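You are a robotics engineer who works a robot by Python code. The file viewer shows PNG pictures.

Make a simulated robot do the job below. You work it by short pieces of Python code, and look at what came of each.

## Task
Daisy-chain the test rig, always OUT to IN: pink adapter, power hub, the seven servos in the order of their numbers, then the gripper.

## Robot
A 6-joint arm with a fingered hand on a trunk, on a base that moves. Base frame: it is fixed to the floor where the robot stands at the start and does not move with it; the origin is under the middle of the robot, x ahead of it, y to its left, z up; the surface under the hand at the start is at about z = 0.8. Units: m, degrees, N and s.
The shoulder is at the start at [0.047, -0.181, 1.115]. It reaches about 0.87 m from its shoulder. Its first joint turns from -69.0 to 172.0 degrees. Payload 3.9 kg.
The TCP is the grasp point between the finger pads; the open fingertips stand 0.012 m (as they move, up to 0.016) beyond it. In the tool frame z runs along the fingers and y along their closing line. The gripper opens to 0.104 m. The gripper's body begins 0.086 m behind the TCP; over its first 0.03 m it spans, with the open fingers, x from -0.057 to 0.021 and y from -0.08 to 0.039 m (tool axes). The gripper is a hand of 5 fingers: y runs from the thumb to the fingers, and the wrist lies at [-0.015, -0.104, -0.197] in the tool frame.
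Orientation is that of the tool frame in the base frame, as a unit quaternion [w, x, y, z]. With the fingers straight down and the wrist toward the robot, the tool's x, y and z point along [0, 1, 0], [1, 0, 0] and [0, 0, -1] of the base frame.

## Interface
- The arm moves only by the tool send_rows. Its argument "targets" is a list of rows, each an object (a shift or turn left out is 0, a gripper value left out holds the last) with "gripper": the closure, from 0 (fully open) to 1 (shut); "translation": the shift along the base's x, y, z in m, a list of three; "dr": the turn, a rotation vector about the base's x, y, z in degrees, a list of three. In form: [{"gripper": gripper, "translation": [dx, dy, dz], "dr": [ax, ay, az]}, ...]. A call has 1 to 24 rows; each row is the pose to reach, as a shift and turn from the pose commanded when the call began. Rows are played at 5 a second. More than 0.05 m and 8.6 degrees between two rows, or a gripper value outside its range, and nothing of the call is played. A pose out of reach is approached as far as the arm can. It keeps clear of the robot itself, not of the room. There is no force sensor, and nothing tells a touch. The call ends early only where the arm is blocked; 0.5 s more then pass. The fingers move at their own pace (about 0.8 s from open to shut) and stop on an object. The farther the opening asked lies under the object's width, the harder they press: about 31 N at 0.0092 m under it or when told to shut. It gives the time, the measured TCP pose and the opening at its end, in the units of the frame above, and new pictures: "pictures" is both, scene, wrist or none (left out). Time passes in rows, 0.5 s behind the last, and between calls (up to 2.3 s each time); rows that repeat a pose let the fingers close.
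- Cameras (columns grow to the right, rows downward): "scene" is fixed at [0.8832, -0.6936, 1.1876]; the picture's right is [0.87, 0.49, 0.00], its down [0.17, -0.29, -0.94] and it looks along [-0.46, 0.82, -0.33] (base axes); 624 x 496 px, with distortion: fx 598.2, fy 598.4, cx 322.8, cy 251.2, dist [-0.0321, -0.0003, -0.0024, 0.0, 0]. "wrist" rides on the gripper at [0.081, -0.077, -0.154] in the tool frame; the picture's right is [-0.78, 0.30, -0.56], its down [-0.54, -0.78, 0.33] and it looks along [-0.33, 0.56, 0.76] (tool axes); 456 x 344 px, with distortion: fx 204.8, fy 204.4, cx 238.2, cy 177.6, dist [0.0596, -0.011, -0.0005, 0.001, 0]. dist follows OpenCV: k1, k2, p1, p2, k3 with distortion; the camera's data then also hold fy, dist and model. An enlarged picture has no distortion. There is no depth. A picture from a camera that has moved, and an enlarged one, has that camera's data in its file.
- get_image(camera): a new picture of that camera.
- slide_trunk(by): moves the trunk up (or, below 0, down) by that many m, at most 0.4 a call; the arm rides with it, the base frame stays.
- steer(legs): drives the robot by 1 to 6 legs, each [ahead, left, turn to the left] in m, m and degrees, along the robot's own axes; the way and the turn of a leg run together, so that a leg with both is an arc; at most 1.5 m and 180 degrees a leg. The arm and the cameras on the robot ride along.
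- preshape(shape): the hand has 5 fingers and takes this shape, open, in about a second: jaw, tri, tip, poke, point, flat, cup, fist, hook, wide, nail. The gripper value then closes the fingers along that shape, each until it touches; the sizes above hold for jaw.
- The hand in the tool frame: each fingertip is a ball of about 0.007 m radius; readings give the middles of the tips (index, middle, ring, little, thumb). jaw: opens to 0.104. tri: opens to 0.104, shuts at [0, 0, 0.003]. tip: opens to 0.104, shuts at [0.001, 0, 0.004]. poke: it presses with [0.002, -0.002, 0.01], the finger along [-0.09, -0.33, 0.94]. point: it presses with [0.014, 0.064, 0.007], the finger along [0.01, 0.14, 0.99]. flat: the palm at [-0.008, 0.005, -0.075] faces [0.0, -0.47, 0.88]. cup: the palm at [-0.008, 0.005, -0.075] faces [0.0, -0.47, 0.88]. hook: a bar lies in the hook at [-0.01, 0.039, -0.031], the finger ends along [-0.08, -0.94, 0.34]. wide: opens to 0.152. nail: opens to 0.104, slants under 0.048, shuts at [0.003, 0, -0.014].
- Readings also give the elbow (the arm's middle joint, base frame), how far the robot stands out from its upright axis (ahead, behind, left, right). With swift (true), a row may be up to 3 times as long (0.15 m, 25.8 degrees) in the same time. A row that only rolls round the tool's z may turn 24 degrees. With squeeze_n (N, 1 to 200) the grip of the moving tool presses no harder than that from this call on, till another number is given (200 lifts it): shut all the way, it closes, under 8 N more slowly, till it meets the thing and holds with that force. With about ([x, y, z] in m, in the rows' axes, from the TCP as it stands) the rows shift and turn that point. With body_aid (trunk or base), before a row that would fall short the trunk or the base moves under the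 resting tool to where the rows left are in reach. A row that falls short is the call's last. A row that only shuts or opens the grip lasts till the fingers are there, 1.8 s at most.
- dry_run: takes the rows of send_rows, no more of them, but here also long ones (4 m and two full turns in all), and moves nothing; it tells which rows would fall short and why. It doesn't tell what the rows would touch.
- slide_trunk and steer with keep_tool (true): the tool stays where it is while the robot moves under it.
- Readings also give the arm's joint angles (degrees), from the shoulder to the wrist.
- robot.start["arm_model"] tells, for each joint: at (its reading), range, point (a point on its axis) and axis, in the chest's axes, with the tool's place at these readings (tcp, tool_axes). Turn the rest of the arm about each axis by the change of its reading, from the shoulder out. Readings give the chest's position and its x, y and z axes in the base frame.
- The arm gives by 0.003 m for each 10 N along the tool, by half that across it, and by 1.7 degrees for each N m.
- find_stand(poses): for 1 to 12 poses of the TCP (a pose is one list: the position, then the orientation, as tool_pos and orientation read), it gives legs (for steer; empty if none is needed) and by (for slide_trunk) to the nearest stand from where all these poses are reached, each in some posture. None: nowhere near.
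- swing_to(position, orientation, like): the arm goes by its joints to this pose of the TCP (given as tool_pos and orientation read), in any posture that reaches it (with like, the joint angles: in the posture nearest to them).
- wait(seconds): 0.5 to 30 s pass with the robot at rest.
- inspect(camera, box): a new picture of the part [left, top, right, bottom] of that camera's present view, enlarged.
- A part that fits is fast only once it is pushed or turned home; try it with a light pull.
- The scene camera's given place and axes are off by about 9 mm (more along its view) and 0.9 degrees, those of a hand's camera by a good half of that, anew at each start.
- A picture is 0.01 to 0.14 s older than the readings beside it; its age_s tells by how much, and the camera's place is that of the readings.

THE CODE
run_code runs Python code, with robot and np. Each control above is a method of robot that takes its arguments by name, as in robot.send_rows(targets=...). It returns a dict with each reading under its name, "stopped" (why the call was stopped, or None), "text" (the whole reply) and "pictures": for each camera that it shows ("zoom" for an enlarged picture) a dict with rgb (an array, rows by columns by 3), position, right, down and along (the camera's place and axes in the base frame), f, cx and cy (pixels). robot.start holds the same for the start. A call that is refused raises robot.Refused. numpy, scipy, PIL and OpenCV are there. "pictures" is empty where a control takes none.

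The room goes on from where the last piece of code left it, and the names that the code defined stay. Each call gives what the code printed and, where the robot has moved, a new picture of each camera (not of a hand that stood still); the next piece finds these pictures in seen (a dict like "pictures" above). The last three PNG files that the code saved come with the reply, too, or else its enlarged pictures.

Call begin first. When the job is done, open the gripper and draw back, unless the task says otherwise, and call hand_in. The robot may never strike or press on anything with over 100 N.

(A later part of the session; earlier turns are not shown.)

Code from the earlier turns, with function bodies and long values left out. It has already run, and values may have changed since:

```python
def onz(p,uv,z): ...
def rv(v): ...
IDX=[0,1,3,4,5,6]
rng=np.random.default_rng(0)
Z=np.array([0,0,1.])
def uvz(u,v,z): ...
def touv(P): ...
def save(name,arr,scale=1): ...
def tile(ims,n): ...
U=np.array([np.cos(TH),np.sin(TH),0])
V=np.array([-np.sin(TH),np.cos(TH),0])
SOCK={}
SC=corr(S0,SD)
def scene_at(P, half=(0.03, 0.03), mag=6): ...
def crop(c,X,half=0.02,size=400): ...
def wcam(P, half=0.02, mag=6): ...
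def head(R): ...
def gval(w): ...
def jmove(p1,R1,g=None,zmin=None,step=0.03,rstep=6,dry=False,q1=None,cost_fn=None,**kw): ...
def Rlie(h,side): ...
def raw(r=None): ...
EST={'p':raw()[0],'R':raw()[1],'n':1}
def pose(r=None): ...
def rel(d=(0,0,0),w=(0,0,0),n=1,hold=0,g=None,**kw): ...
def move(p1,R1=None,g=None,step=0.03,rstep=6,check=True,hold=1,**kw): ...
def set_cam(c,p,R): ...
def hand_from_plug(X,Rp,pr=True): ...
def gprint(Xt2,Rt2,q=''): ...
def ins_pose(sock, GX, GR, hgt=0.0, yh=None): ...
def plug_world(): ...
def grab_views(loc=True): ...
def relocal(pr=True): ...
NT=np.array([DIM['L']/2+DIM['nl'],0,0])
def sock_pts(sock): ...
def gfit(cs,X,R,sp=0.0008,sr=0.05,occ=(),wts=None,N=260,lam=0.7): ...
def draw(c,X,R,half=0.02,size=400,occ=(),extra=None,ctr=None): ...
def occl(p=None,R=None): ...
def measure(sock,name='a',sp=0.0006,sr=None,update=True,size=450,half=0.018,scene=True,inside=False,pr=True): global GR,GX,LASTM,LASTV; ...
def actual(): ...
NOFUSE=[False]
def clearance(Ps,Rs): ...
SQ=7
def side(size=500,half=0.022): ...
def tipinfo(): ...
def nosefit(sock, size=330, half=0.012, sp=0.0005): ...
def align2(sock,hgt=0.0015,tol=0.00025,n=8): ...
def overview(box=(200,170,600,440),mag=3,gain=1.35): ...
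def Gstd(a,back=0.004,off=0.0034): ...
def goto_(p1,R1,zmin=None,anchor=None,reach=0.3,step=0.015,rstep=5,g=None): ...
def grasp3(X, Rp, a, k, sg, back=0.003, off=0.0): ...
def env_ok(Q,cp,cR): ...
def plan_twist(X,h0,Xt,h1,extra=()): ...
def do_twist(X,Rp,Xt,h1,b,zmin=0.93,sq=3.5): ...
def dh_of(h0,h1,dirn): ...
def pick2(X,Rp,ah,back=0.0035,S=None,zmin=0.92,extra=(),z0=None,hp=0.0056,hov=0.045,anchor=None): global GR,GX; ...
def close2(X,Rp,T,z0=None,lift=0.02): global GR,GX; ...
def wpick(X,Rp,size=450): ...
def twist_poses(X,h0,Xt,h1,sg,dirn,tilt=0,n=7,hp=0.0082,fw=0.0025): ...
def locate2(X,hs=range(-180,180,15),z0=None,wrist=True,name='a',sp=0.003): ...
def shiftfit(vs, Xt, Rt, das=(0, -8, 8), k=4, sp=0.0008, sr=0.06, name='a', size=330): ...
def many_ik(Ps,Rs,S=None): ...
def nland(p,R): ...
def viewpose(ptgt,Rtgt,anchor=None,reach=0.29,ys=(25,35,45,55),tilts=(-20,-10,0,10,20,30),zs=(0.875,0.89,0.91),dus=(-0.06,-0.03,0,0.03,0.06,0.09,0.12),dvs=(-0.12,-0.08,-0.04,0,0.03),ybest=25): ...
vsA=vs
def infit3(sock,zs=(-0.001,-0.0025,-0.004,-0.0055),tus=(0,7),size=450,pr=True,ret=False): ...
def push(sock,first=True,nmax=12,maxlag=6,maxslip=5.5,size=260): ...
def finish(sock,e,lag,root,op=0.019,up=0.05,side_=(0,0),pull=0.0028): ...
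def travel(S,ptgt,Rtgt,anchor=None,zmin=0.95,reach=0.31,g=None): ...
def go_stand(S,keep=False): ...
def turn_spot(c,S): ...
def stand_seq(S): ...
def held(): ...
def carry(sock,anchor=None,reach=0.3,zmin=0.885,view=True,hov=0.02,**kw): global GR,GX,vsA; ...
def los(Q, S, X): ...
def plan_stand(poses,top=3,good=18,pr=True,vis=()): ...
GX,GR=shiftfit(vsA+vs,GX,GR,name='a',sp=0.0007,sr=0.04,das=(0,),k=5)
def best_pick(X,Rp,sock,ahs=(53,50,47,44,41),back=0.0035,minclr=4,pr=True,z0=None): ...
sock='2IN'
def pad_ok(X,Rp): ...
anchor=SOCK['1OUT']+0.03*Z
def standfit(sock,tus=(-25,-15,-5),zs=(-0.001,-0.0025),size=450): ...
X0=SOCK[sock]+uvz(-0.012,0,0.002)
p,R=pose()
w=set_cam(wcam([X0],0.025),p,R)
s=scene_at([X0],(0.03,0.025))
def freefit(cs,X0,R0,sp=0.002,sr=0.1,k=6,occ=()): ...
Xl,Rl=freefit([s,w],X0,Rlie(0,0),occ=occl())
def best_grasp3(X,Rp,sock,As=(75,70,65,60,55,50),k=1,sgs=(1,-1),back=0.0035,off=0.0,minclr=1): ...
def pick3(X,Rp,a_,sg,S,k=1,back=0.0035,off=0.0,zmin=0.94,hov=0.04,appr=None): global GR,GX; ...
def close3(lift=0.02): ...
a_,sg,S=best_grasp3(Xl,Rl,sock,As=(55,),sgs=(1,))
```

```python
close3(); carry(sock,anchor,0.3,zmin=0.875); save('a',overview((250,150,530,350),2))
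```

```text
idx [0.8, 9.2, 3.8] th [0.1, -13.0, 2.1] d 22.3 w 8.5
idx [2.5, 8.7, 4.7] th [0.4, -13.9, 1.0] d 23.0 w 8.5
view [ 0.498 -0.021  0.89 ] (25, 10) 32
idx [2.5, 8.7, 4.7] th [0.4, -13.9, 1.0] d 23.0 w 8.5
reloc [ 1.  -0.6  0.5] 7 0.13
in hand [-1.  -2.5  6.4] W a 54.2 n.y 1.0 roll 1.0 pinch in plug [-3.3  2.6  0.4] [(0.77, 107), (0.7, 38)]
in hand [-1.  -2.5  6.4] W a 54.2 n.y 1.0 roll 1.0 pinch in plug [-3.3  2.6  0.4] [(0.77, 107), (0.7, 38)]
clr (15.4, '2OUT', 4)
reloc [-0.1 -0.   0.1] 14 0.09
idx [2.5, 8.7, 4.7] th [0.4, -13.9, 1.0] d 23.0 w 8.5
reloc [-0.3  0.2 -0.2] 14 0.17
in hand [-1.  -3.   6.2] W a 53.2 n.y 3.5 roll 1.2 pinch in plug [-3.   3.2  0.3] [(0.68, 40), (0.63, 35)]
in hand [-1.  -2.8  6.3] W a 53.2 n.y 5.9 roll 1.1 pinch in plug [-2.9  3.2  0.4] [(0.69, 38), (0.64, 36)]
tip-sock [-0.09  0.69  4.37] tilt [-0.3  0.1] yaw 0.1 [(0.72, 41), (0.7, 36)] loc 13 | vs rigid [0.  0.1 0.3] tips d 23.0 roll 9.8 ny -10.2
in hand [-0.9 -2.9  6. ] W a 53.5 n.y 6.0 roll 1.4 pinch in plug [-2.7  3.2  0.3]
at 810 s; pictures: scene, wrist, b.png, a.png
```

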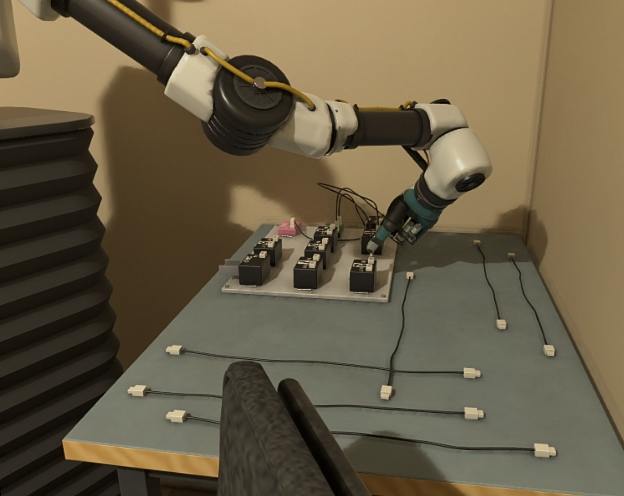

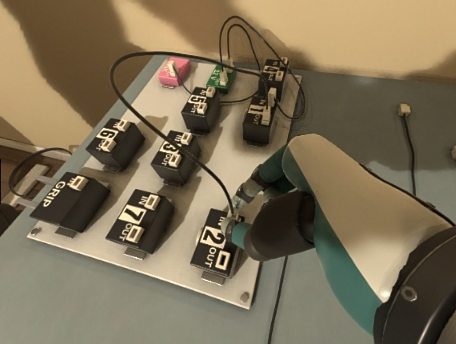

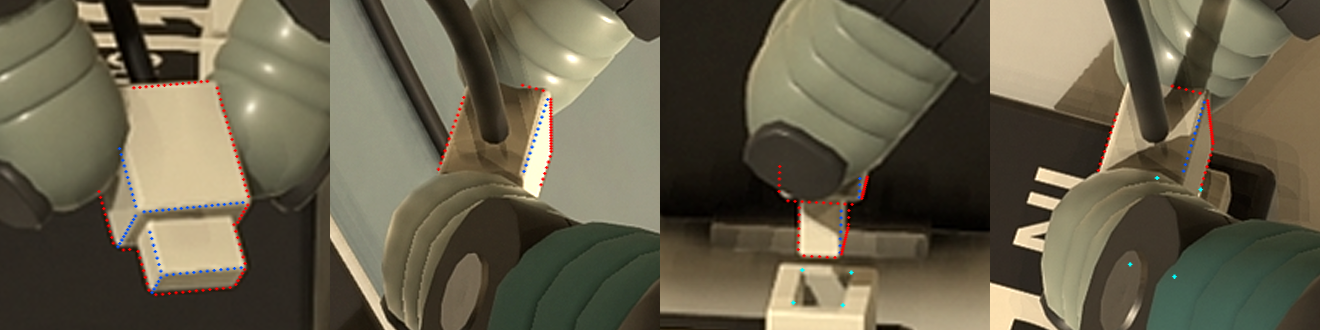

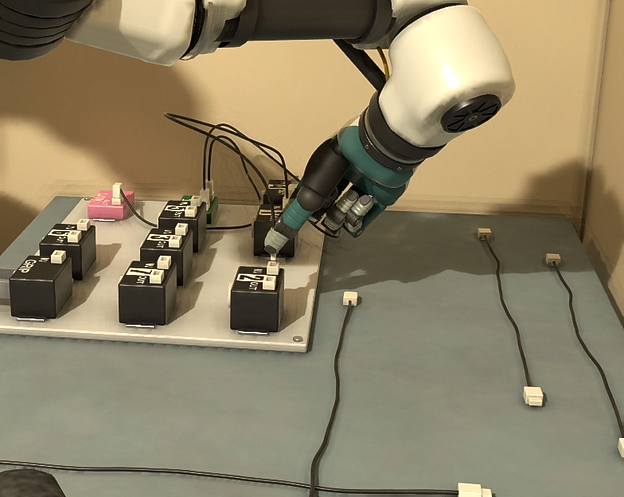

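```python
def nyscan(ds=(-7,-5,-3,-1.5,0,1.5,3),show=True):
    vs=grab_views(); oc=occl(np.zeros(3),np.eye(3)); out=[]; rear=GX-0.007*GR[:,0]; ax=np.cross(GR[:,0],[0,1,0]); ax/=np.linalg.norm(ax)
    for d in ds:
        R1=rv(np.radians(d)*ax)@GR; X1=rear+0.007*R1[:,0]; X,R,q=gfit(vs,X1,R1,0.0005,np.array([0.02,0.02,0.002]),oc,N=160); out.append((sum((a-0.25)*b for a,b in q),X,R,q))
        print('ny %.1f score %.1f'%(np.degrees(R[1,0]),out[-1][0]),q,'tip',((X+R@NT)*1000).round(1))
    if show: save('a',tile([draw(vs[1],o[1],o[2],0.011,400,occ=oc,ctr=GX) for o in (out[1],out[4])]+[draw(vsA[1],*GA,0.011,400,occ=oc,ctr=GX)],3))
    return out
GA=shiftfit(vsA,GX,GR,name=None); out=nyscan()
```

```text
in hand [-1.  -2.5  6.4] W a 54.3 n.y 1.1 roll 1.0 pinch in plug [-3.3  2.6  0.4] [(0.77, 106), (0.7, 38)]
in hand [-1.  -2.6  6.4] W a 54.2 n.y 1.0 roll 1.0 pinch in plug [-3.3  2.6  0.4] [(0.77, 107), (0.7, 38)]
reloc [-0. -0. -0.] 13 0.2
ny -0.9 score 35.2 [(0.71, 42), (0.69, 36)] tip [-8.6 -3.6 16.3]
ny 1.1 score 34.8 [(0.71, 41), (0.68, 37)] tip [-8.7 -3.  16.3]
ny 3.1 score 35.1 [(0.72, 41), (0.69, 36)] tip [-8.6 -2.4 16.3]
ny 4.5 score 35.1 [(0.72, 41), (0.69, 36)] tip [-8.6 -2.  16.3]
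ny 6.0 score 34.7 [(0.72, 41), (0.69, 35)] tip [-8.5 -1.6 16.3]
ny 7.5 score 34.3 [(0.72, 41), (0.68, 35)] tip [-8.5 -1.2 16.3]
ny 9.0 score 34.0 [(0.71, 42), (0.67, 35)] tip [-8.4 -0.7 16.2]
at 810 s; pictures: a.png
```

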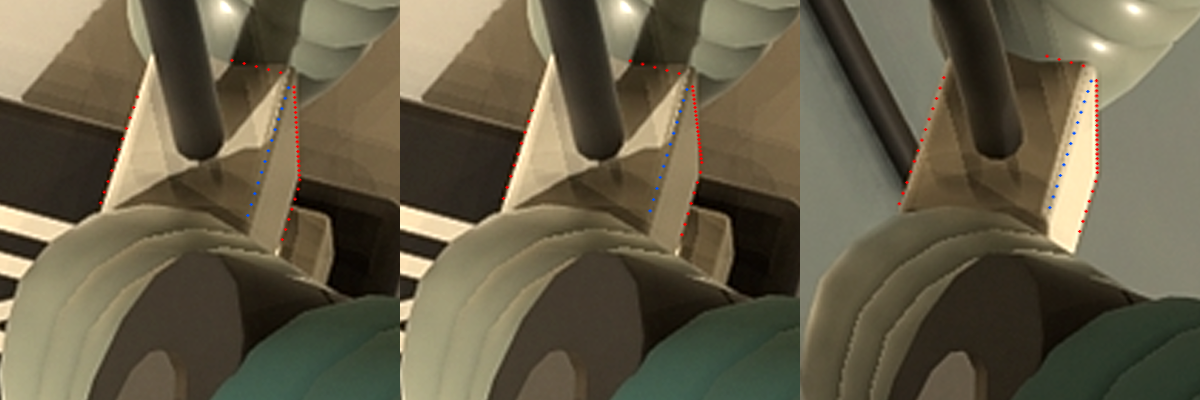

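```python
GX,GR=GA[0].copy(),GA[1].copy()
def carry(sock,anchor=None,reach=0.3,zmin=0.885,view=True,hov=0.02,**kw):
    global GX,GR,vsA,GA
    if not held(): raise RuntimeError('not held '+tipinfo())
    pH,RH=ins_pose(sock,GX,GR,hov)
    if view:
        Pv,Rv=viewpose(pH,RH,anchor,reach,**kw); goto_(Pv,Rv,zmin=min(zmin,Pv[2]),anchor=anchor,reach=reach); print(tipinfo())
        if not held(): raise RuntimeError('lost')
        vsA=grab_views(); GX,GR=shiftfit(vsA,GX,GR,name=None); oc=occl(np.zeros(3),np.eye(3)); ims=[draw(c,GX,GR,0.016,330,occ=oc) for c in vsA]; GA=(GX.copy(),GR.copy())
    else: ims=[]
    pH,RH=ins_pose(sock,GX,GR,hov); print('clr',clearance([pH,pH-(hov+0.007)*Z],[RH,RH])); goto_(pH,RH,zmin=min(zmin,pH[2]),anchor=anchor,reach=reach); relocal(); print(tipinfo())
    move(*ins_pose(sock,GX,GR,0.008),step=0.005); measure(sock,sp=0.0006,sr=(0.04,0.06,0.003),size=330,half=0.016,name=None); gprint(GX,GR)
    move(*ins_pose(sock,GX,GR,0.004),step=0.004,rstep=3); measure(sock,sp=0.0004,sr=(0.02,0.025,0.002),size=330,half=0.016,name=None); gprint(GX,GR)
    save('b',np.hstack(ims+[LASTM]))
print(tipinfo())
move(*ins_pose(sock,GX,GR,0.004),step=0.004,rstep=3); measure(sock,sp=0.0004,sr=(0.02,0.025,0.002),size=330,half=0.016,name=None); gprint(GX,GR)
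align2(sock,0.002); a,b,q,im=nosefit(sock); print(a,b,q); save('a',np.hstack([LASTM,im]))
```

```text
idx [2.5, 8.7, 4.7] th [0.4, -13.9, 1.0] d 23.0 w 8.5
tip-sock [ 0.92 -0.12  3.61] tilt [1.  0.2] yaw -0.0 [(0.62, 41), (0.68, 38)] loc 14 | vs rigid [ 0.2 -0.1 -0.2] tips d 23.4 roll 4.6 ny -7.4
in hand [-1.1 -2.6  6.6] W a 53.4 n.y 1.0 roll 1.1 pinch in plug [-3.5  2.7  0.4] 
[-0.41  0.58  2.1 ] 14; [-0.85  0.21  2.06] 13; [ 0.32 -1.08  1.63] 14; [ 0.44 -0.04  2.55] 13; [-0.68  0.31  2.05] 14; [ 0.62 -0.32  1.43] 14; [ 0.63 -0.19  1.41] 14; [-0.5   1.29  2.38] 14; 
0.1032931808884975 -0.18998280650562346 [(0.59, 41)]
at 815 s; pictures: scene, wrist, a.png
```

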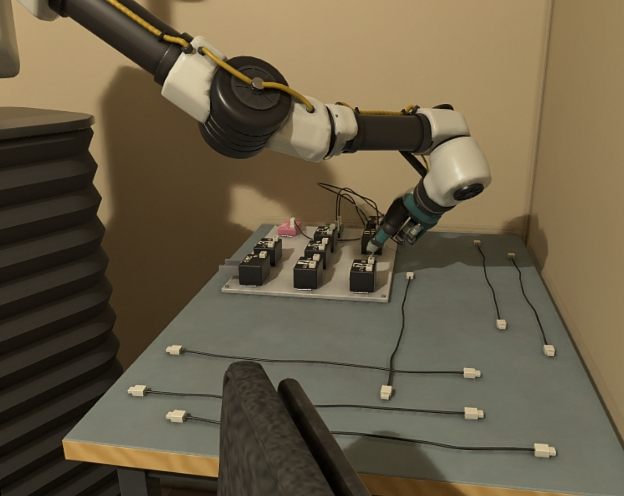

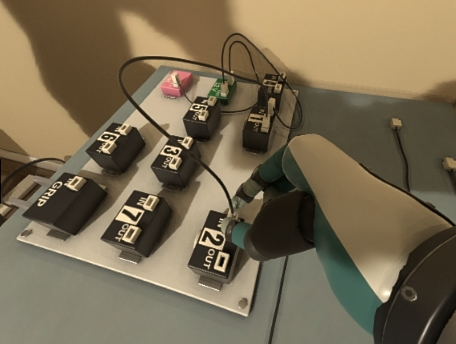

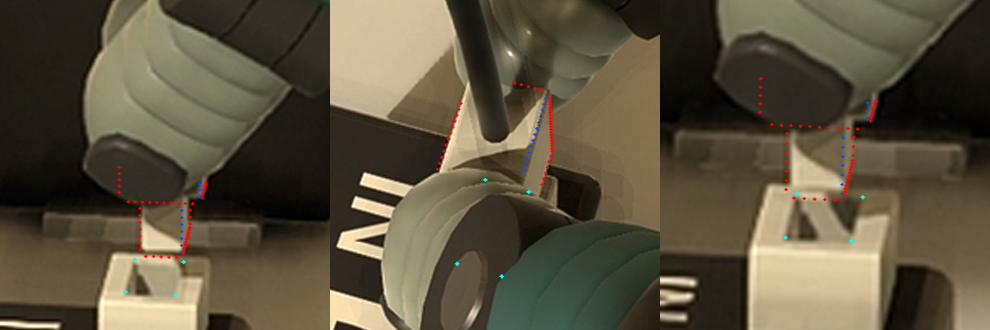

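```python
def align3(sock,hgt=0.0015,tol=0.00035,n=10,gain=0.6):
    for k in range(n):
        w=relocal(False); X,Rp=plug_world(); e=touv(X+Rp@NT-SOCK[sock]); print((e*1000).round(2),end='; ')
        if abs(e[0])<tol and abs(e[1])<tol and 0.0003<e[2]<hgt+0.001: break
        d=-uvz(e[0],e[1],e[2]-hgt)*(gain if np.linalg.norm(e[:2])<0.0015 else 0.85); rel(d,n=1,hold=1)
    print(); return e
e=align3(sock,0.0018)
if max(abs(e[0]),abs(e[1]))<0.00045:
    e,lag,home=push(sock)
```

```text
[-0.52  1.3   2.35]; [-0.33  0.48  1.91]; [-0.33  0.33  1.86]; 
rigid [ 0.  -0.5 -0.1] lag [ 0.1 -0.6  0.4] d 23.7 | fit [-0.3 -0.1 -0.4] tilt [-1. -0.] yaw -0 [0.54, 0.72]
rigid [ 0.1 -0.3 -0.9] lag [ 0.3 -0.7  1.1] d 23.7 | fit [-0.3  0.  -0.7] tilt [-1.  1.] yaw -1 [0.51, 0.72]
rigid [ 0.6 -0.3 -1.8] lag [ 0.8 -0.8  1.7] d 23.7 | fit [-0.   0.1 -1.7] tilt [-1.  0.] yaw 0 [0.53, 0.72]
rigid [ 0.7  0.3 -2.7] lag [ 1.2 -0.4  2.3] d 23.4 | fit [-0.   0.2 -1.1] tilt [-1. -0.] yaw -1 [0.65, 0.7]
rigid [ 0.3  1.1 -3.3] lag [1.3 0.5 3.2] d 21.6 | fit [ 0.   0.3 -0.9] tilt [-0. -1.] yaw -1 [0.56, 0.72]
rigid [ 0.2  1.2 -3.8] lag [1.4 1.1 4.2] d 21.6 | fit [ 0.1  0.4 -0.6] tilt [-0. -1.] yaw -1 [0.57, 0.72]
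rigid [ 0.5  0.8 -4.6] lag [1.7 1.2 4.9] d 23.1 | fit [ 0.1  0.3 -0.5] tilt [-0. -2.] yaw -2 [0.57, 0.72]
rigid [ 0.1  0.6 -5.1] lag [1.7 1.5 5.9] d 22.8 | fit [ 0.1  0.3 -0.5] tilt [ 0. -3.] yaw -1 [0.52, 0.73]
rigid [ 0.4  1.  -7. ] lag [2.  2.3 5.5] d 20.8 | fit [ 0.3  0.2 -0.4] tilt [-1. -1.] yaw -0 [0.54, 0.63]
home 0
at 823 s; pictures: scene, wrist, a.png
```

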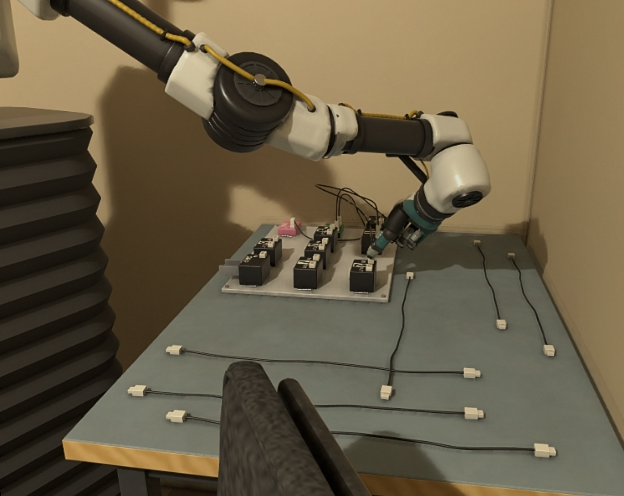

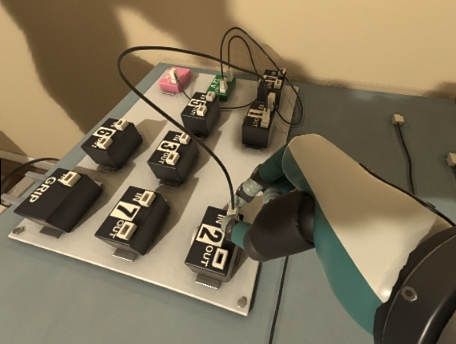

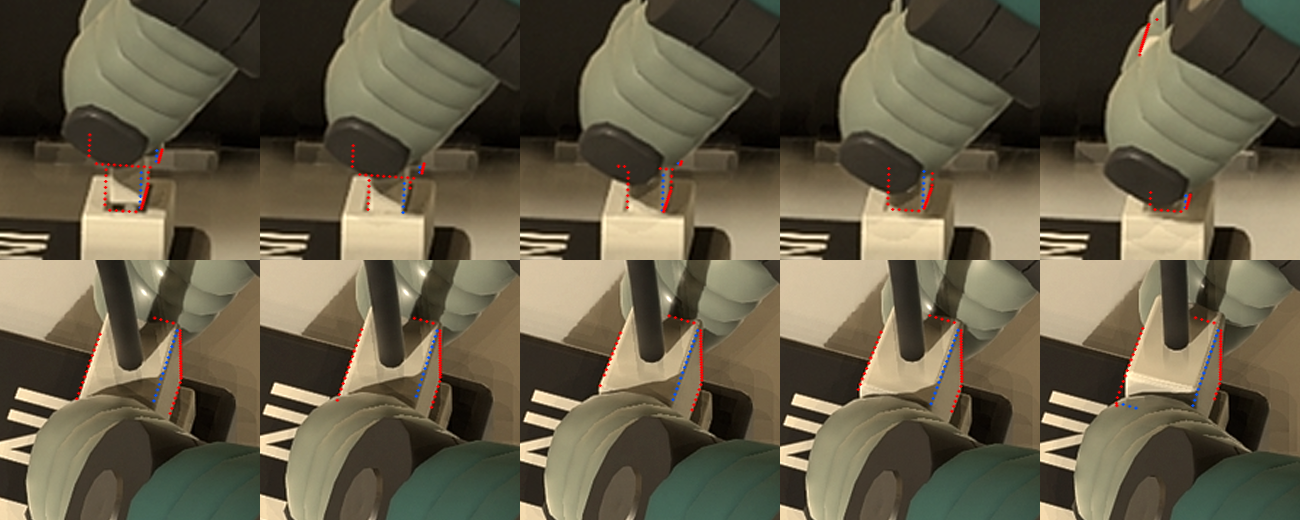

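```python
print(e,lag,tipinfo())
rel(uvz(*(lag*[0.8,0.8,0.8]))/1000,n=3,hold=1)
im,e,lag,t,tilt,dd=infit3(sock,zs=(0.0005,-0.0005,-0.0015),size=600); print(tipinfo())
s=scene_at([SOCK[sock]+0.005*Z],(0.02,0.02))
save('a',np.hstack([im[:600],im[600:]]))
```

```text
[ 0.3617  1.0493 -7.0102] [1.9869 2.3237 5.4898] idx [1.5, 10.4, 3.6] th [1.3, -10.3, 1.9] d 20.8 w 9.6
rigid [ 0.9  0.6 -5.6] lag [1.  0.  2.5] d 22.7 | fit [ 0.4 -0.3 -0.4] tilt [-6. -3.] yaw 2 [0.52, 0.71]
idx [1.5, 10.4, 3.6] th [-0.3, -12.2, 1.8] d 22.7 w 9.1
at 824 s; pictures: scene, wrist, a.png
```

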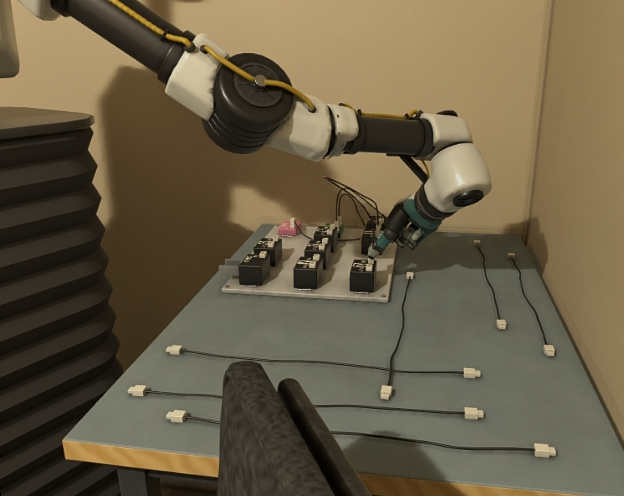

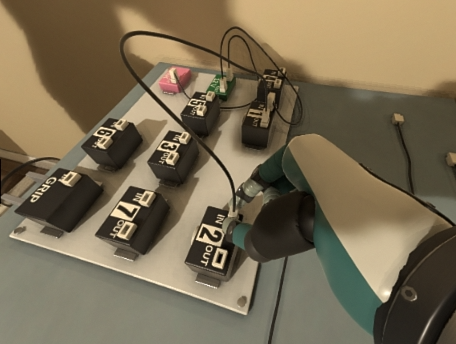

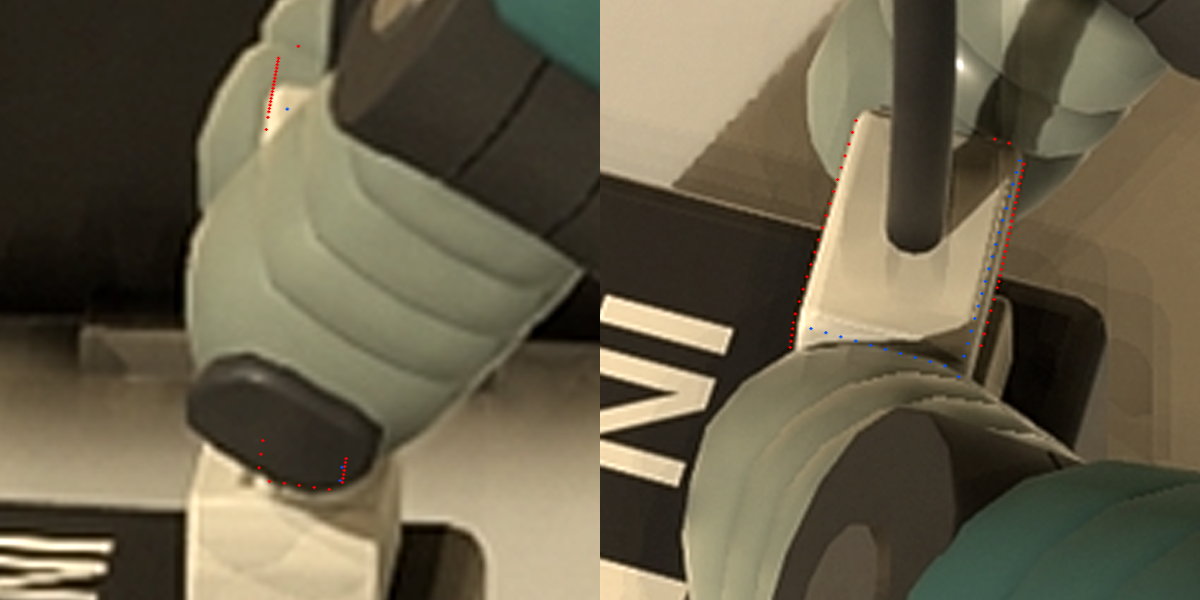

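```python
print(SQ)
def look2(sock,size=400,half=0.014):
    p,R=actual(); c=SOCK[sock]+Z*0.009; w=set_cam(wcam([c],0.02),p,R); s=scene_at([c],(0.02,0.022)); R0=np.stack([-Z,V,np.cross(-Z,V)],1); X0=SOCK[sock]-0.0017*Z-R0@NT
    e=touv(p+R@GX+R@GR@NT-SOCK[sock])*1000; lag=touv(p-pose()[0])*1000; print('rigid',e.round(1),'lag',lag.round(1),tipinfo())
    return np.vstack([draw(s,X0,R0,half,size,ctr=c,extra=sock_pts(sock)),draw(w,X0,R0,half,size,ctr=c+0.005*Z)])
ims=[look2(sock)]
rel(uvz(0.0002,0,0.0018),n=2,hold=1); ims.append(look2(sock))
rel(uvz(-0.0003,0,0.001),n=2,hold=1); ims.append(look2(sock))
save('a',np.hstack(ims))
```

```text
7
rigid [ 0.9  0.6 -5.6] lag [1.  0.  2.5] idx [1.5, 10.4, 3.6] th [-0.3, -12.2, 1.8] d 22.7 w 9.1
rigid [ 0.9  0.5 -5.2] lag [ 0.8 -0.1  1.1] idx [1.5, 10.4, 3.6] th [-1.1, -13.2, 2.2] d 23.8 w 9.1
rigid [ 1.1  0.5 -4.9] lag [ 1.3 -0.   0.4] idx [1.9, 8.9, 4.1] th [-0.6, -12.2, 2.7] d 21.3 w 7.9
at 826 s; pictures: scene, wrist, a.png
```

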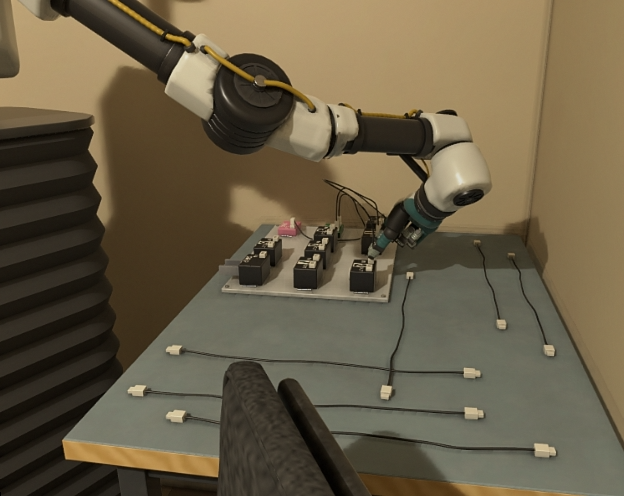

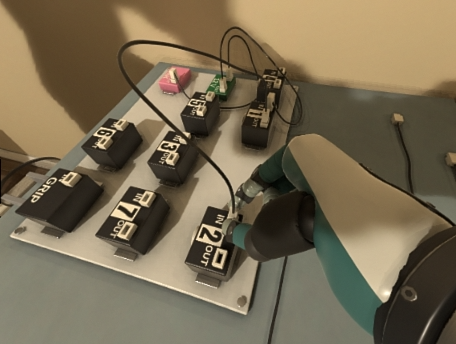

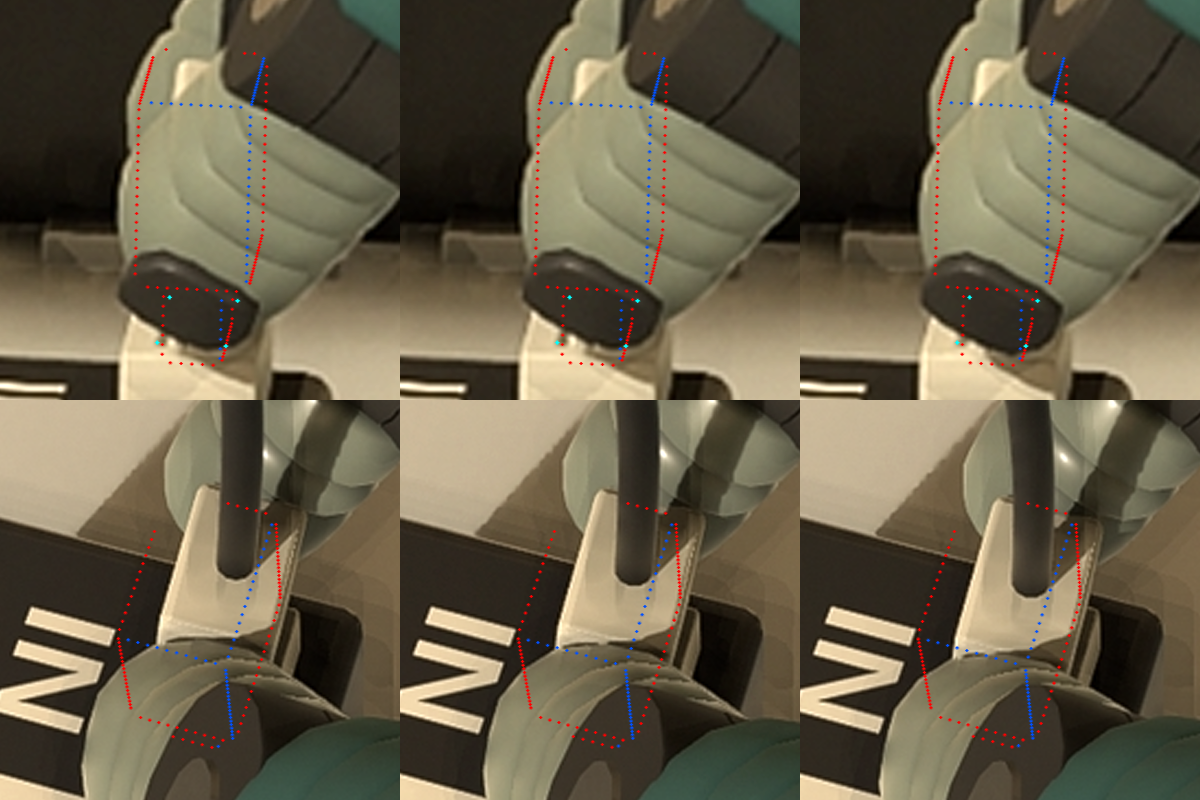

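```python
rel(uvz(-0.0013,0,0),n=2,hold=1); ims=[look2(sock)]
rel(hold=2,g=1.0,squeeze_n=1.0); ims.append(look2(sock))
rel(uvz(0,0,0.0015),n=2,hold=1); ims.append(look2(sock))
save('a',np.hstack(ims))
```

```text
rigid [-0.3 -0.2 -4.6] lag [ 1.1 -0.8  0.7] idx [1.9, 8.9, 4.1] th [-0.6, -12.2, 2.7] d 21.3 w 7.6
rigid [-0.3 -0.2 -4.7] lag [ 1.1 -0.7  0.6] idx [0.5, 10.0, 4.5] th [0.0, -13.7, 2.7] d 23.8 w 10.2
rigid [-1.  -0.3 -3.6] lag [ 0.4 -0.9  0.2] idx [0.5, 10.0, 4.5] th [-0.4, -15.4, 3.4] d 25.4 w 8.9
at 829 s; pictures: scene, wrist, a.png
```

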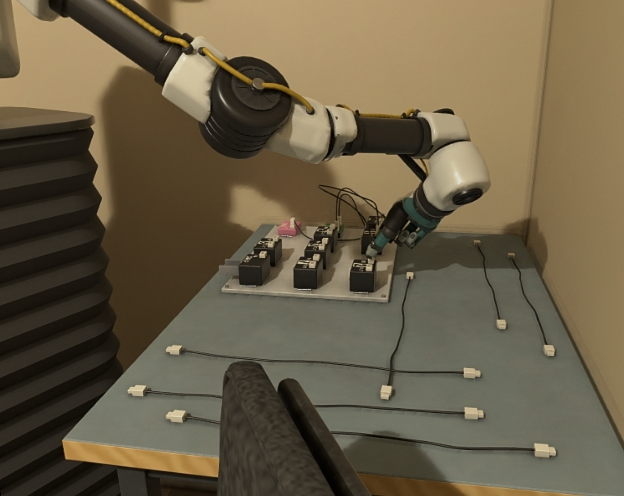

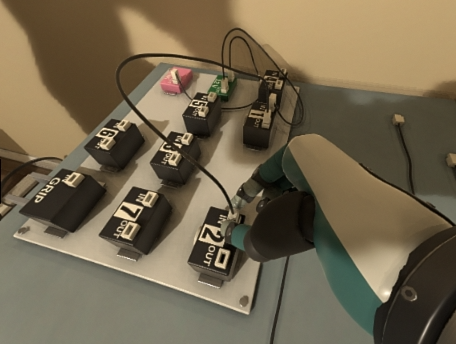

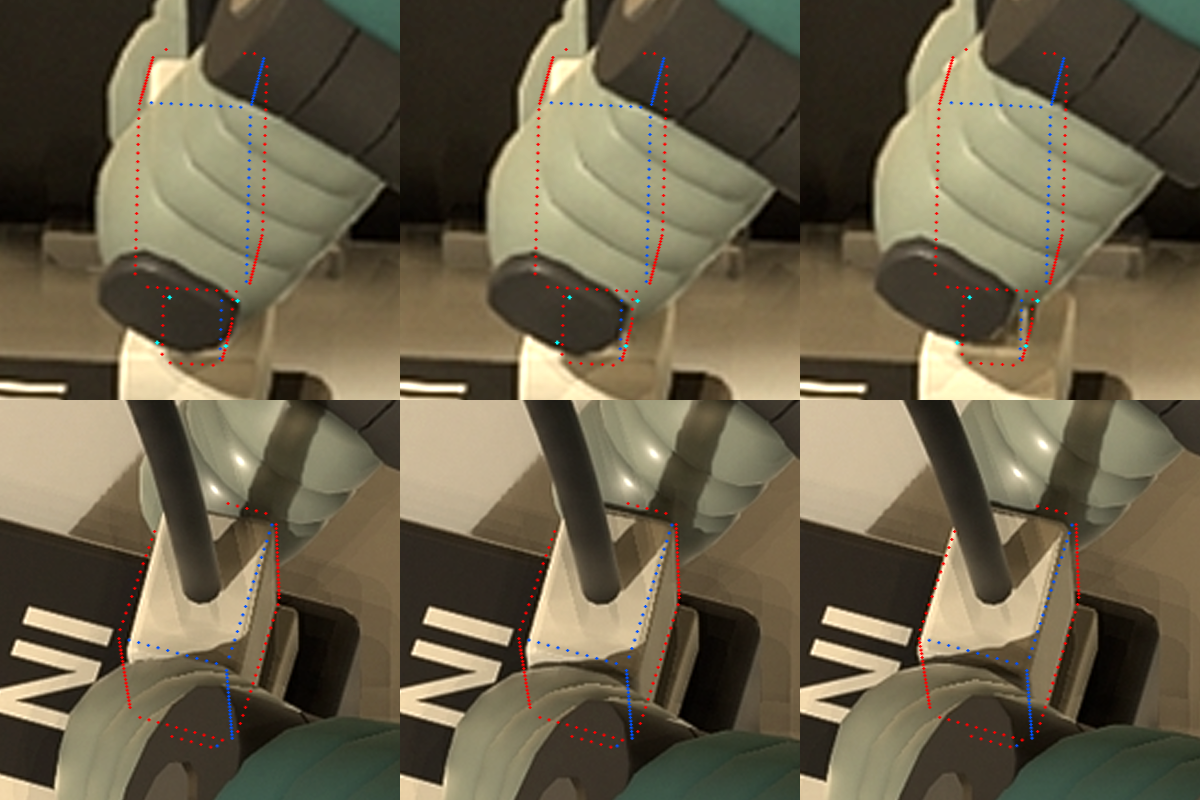

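```python
rel(uvz(0.0008,0,-0.001),n=2,hold=1); ims=[look2(sock,330)]
rel(hold=3,g=1.0,squeeze_n=14); ims.append(look2(sock,330))
for k in range(3):
    rel(uvz(0,0,-0.0015),n=2,hold=1); ims.append(look2(sock,330))
save('a',np.hstack(ims))
```

```text
rigid [-0.6 -0.3 -4.4] lag [-0.  -0.9  0.4] idx [0.5, 10.0, 4.5] th [-0.4, -15.4, 3.4] d 25.4 w 8.2
rigid [-1.  -0.5 -4.7] lag [-0.4 -1.1  0.1] idx [2.6, -1.7, 1.3] th [-4.1, -6.2, 0.1] d 8.2 w 4.2
rigid [-0.3 -2.  -4.4] lag [ 0.3 -2.5  1.9] idx [2.7, -4.1, 0.7] th [-3.8, -5.0, 1.5] d 6.6 w 0.0
rigid [-0.2 -1.9 -5.4] lag [ 0.4 -2.5  2.4] idx [2.7, -4.1, 0.7] th [-3.8, -5.0, 1.5] d 6.6 w 0.0
rigid [ 0.9 -2.4 -6.4] lag [ 1.5 -2.9  2.9] idx [2.7, -4.1, 0.7] th [-3.8, -5.0, 1.5] d 6.6 w 0.0
at 837 s; pictures: scene, wrist, a.png
```

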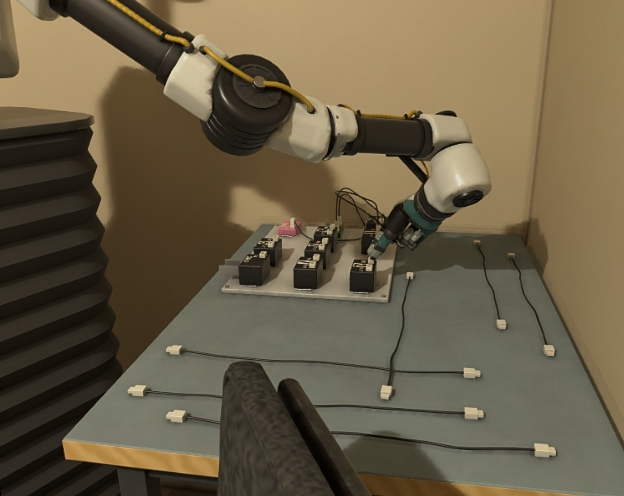

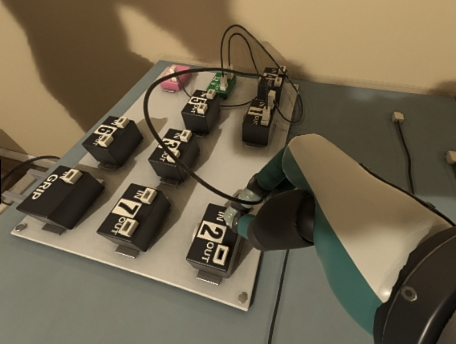

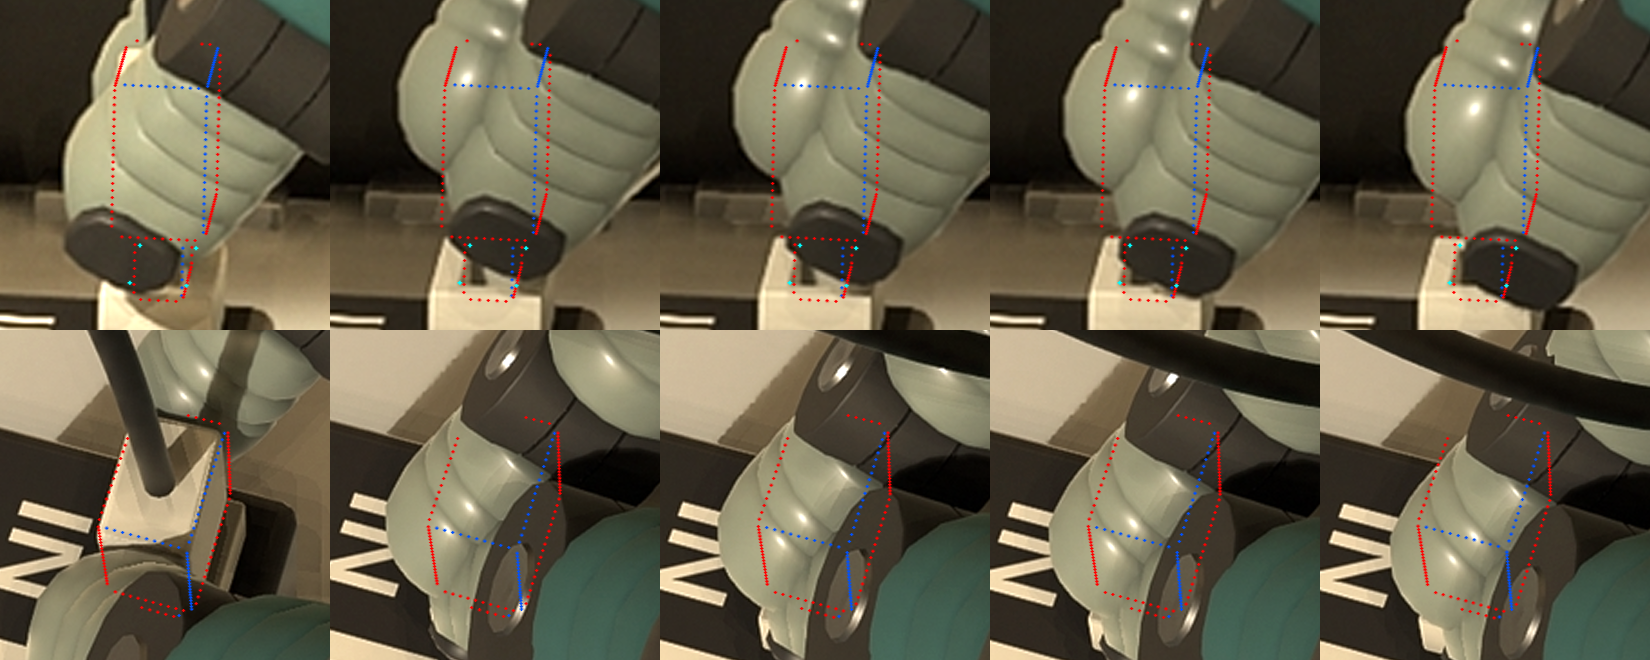

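```python
rel(uvz(0,0,0.008),n=2,hold=1,squeeze_n=7,g=1.0); NOFUSE[0]=False; EST.update(p=raw()[0],R=raw()[1],n=1); relocal()
p,R=pose(); c=p+R@np.array([0,0,-0.02])
s=scene_at([c],(0.06,0.06)); w=set_cam(wcam([c],0.06),p,R)
def bright(im): return np.clip(im.astype(float)*230/np.percentile(im,99),0,255).astype(np.uint8)
save('a',np.hstack([bright(crop(s,c,0.06,650)['rgb']),bright(crop(w,c,0.06,650)['rgb'])]))
```

```text
reloc [ 0.3  0.6 -0.7] 14 0.26
at 841 s; pictures: scene, wrist, a.png
```

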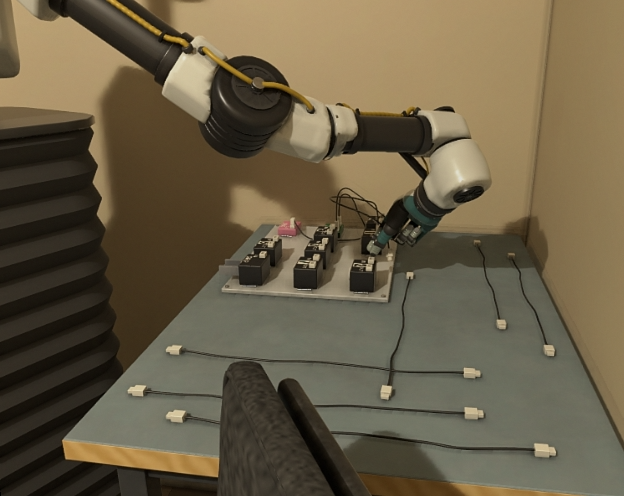

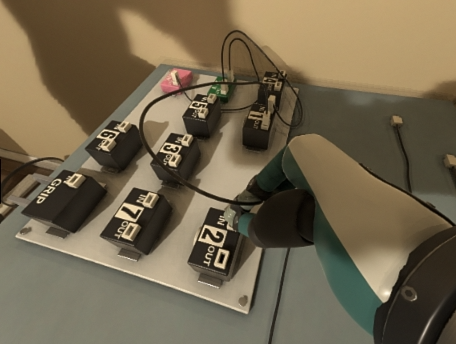

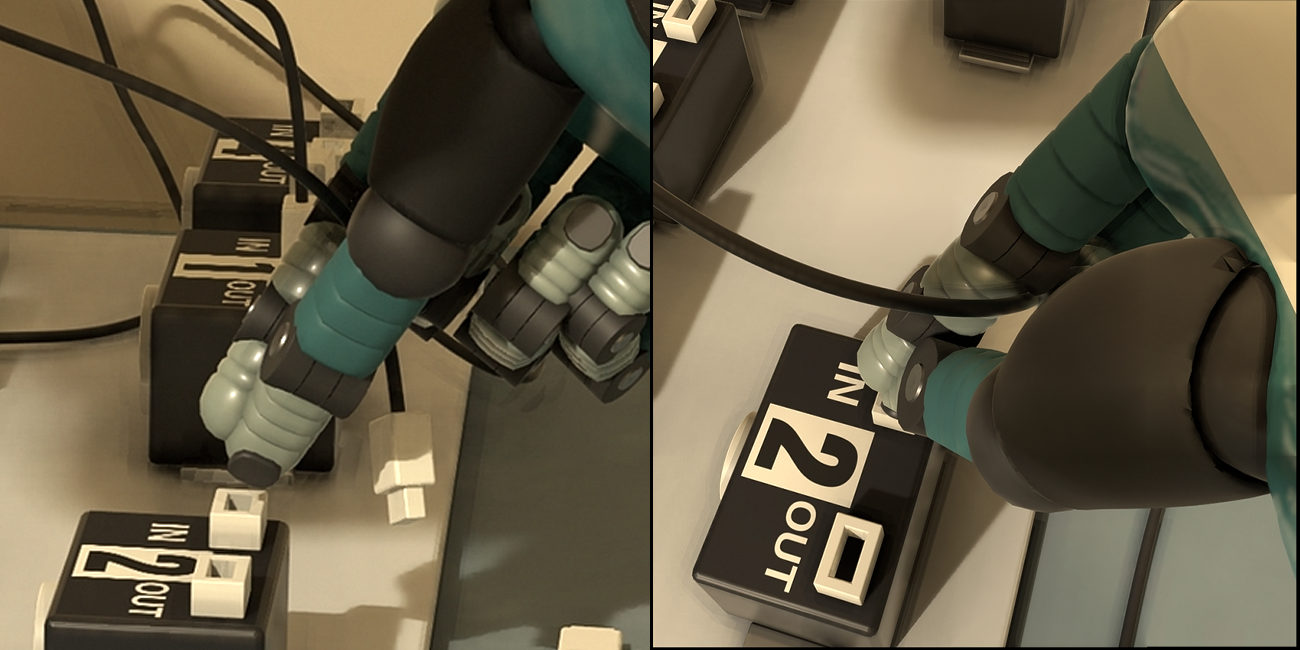

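```python
rel(uvz(0.0,-0.022,0.006),n=4,hold=2); relocal()
def both(c,half=0.06,size=600):
    p,R=pose(); s=scene_at([c],(half,half)); w=set_cam(wcam([c],half),p,R); return np.hstack([bright(crop(s,c,half,size)['rgb']),bright(crop(w,c,half,size)['rgb'])])
p,R=pose(); save('a',both(p+R@np.array([0,0,-0.02])))
```

```text
reloc [-1.   0.  -0.4] 13 0.22
at 848 s; pictures: scene, wrist, a.png
```

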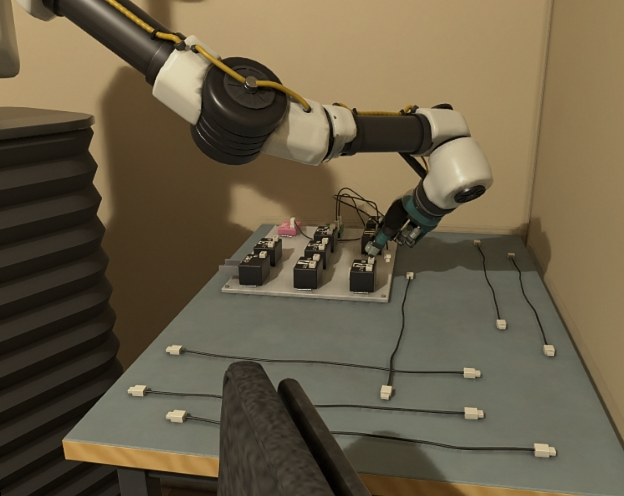

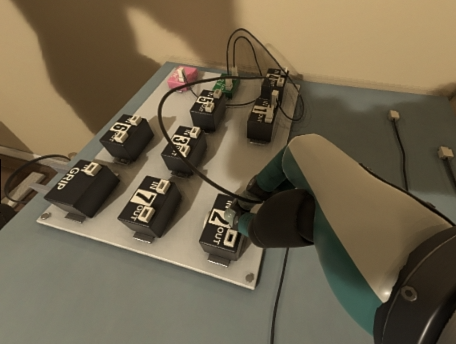

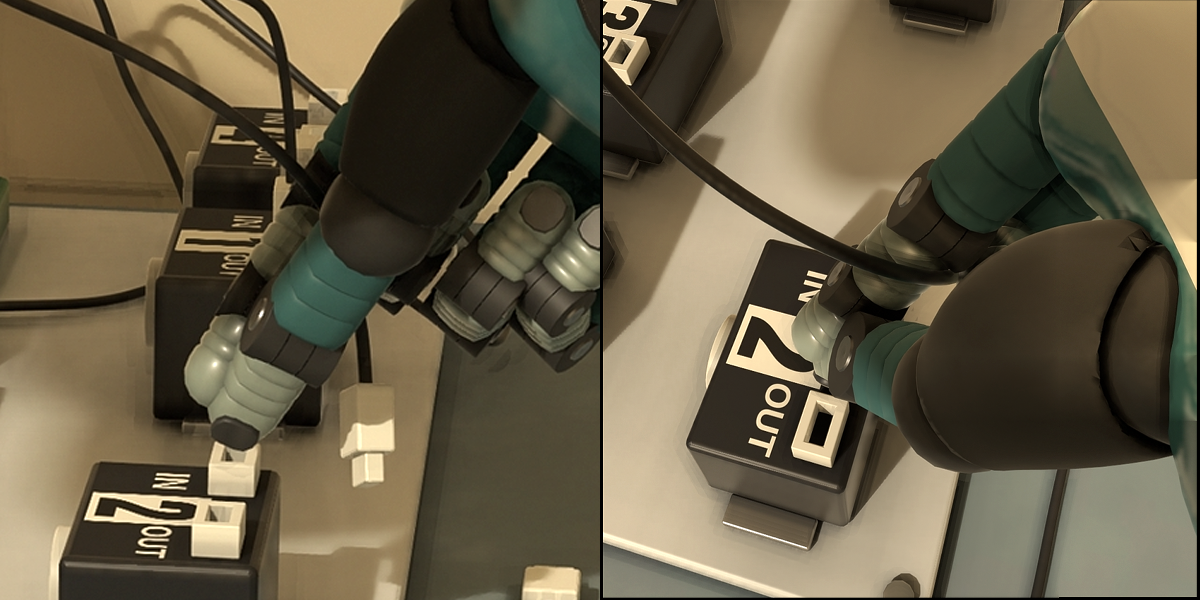

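```python
rel(g=gval(0.02),hold=3,squeeze_n=7); p,R=pose(); a=both(p+R@np.array([0,0,-0.02]),size=500); save('a',a)
```

```text
at 851 s; pictures: scene, wrist, a.png
```

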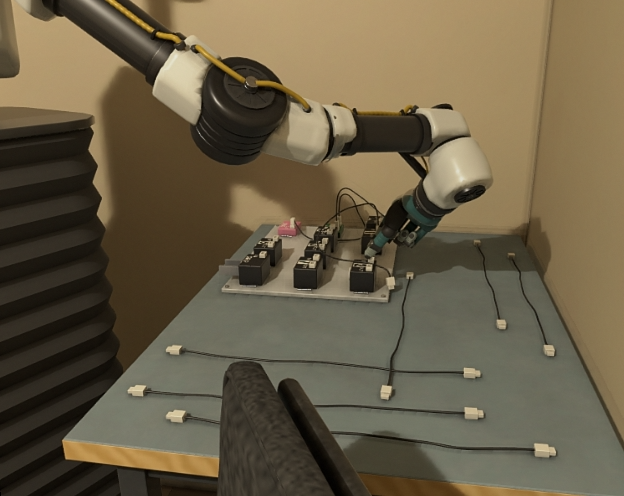

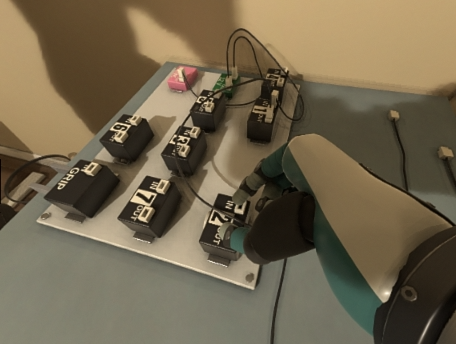

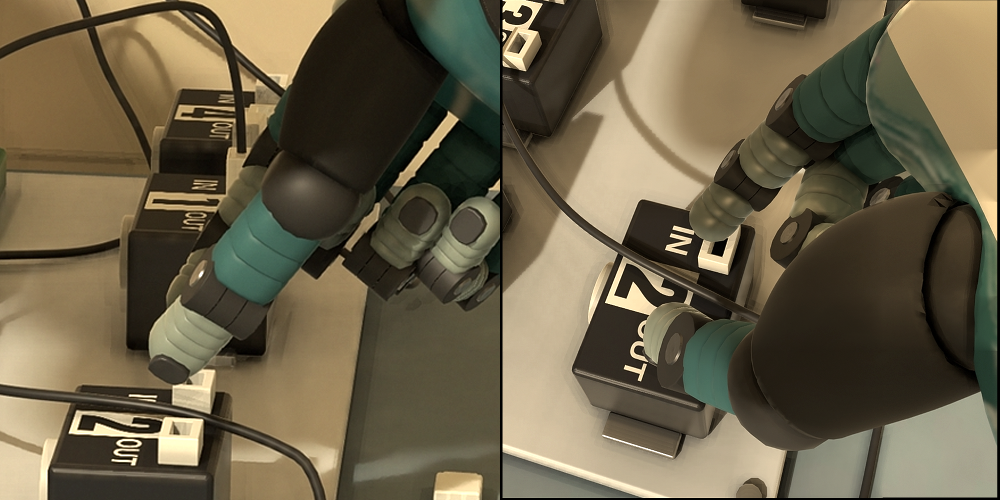

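```python
p,R=pose(); goto_(p+uvz(0.03,0,0.035),R); p,R=pose(); goto_(p+uvz(0.045,0.0,-0.005),R); relocal()
c=onz(SC,[(390.5,283)],0.822)[0]; print(touv(c)); save('a',both(c,0.04))
```

```text
Traceback (most recent call last):
  File "code236", line 1, in <module>
    p,R=pose(); goto_(p+uvz(0.03,0,0.035),R); p,R=pose(); goto_(p+uvz(0.045,0.0,-0.005),R); relocal()
                                                          ~~~~~^^^^^^^^^^^^^^^^^^^^^^^^^^^
  File "code168", line 13, in goto_
    return jmove(p1,R1,zmin=zmin,step=step,rstep=rstep,g=g,cost_fn=tether(anchor,reach))
  File "code38", line 22, in jmove
    qa=np.array(last['joint angles']); q1=ik_here(p1,R1) if q1 is None else q1; p0,R0=pose(); cp,cR=chest()
                                          ~~~~~~~^^^^^^^
  File "code36", line 12, in ik_here
    if sc[i]<=0: raise RuntimeError('no IK: %s %s'%(Q[i].round(),sc))
                 ^^^^^^^^^^^^^^^^^^^^^^^^^^^^^^^^^^^^^^^^^^^^^^^^^^^^
RuntimeError: no IK: [ 29.  46.   0.  53.  91. -99. -39.] [-99. -99. -99. -99.]
at 853 s; pictures: scene, wrist
```

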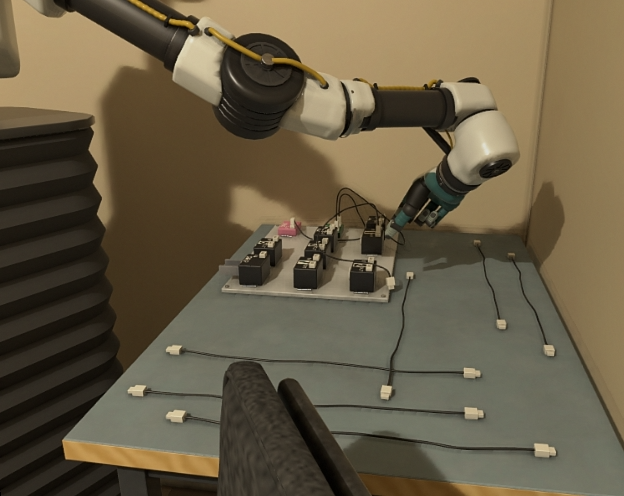

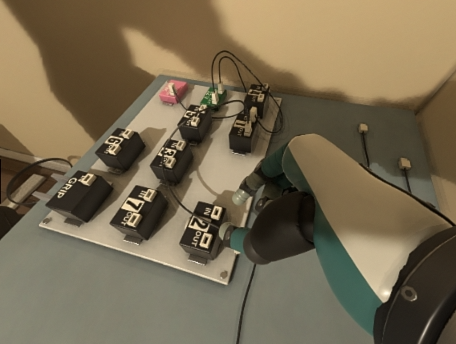

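```python
p,R=pose(); goto_(p+uvz(0.0,0.06,0.0),R); relocal()
c=onz(SC,[(390.5,283)],0.822)[0]; print(touv(c)); save('a',both(c,0.04))
```

```text
Traceback (most recent call last):
  File "code237", line 1, in <module>
    p,R=pose(); goto_(p+uvz(0.0,0.06,0.0),R); relocal()
                ~~~~~^^^^^^^^^^^^^^^^^^^^^^^
  File "code168", line 13, in goto_
    return jmove(p1,R1,zmin=zmin,step=step,rstep=rstep,g=g,cost_fn=tether(anchor,reach))
  File "code38", line 22, in jmove
    qa=np.array(last['joint angles']); q1=ik_here(p1,R1) if q1 is None else q1; p0,R0=pose(); cp,cR=chest()
                                          ~~~~~~~^^^^^^^
  File "code36", line 12, in ik_here
    if sc[i]<=0: raise RuntimeError('no IK: %s %s'%(Q[i].round(),sc))
                 ^^^^^^^^^^^^^^^^^^^^^^^^^^^^^^^^^^^^^^^^^^^^^^^^^^^^
RuntimeError: no IK: [ 48.  39.   0.  29.  74. -92. -47.] [-99. -99. -99. -99.]
at 853 s; pictures: none, as the robot has not moved
```

```python
print(touv(pose()[0]))
```

```text
[ 0.5279 -0.0425  0.911 ]
at 853 s; pictures: none, as the robot has not moved
```

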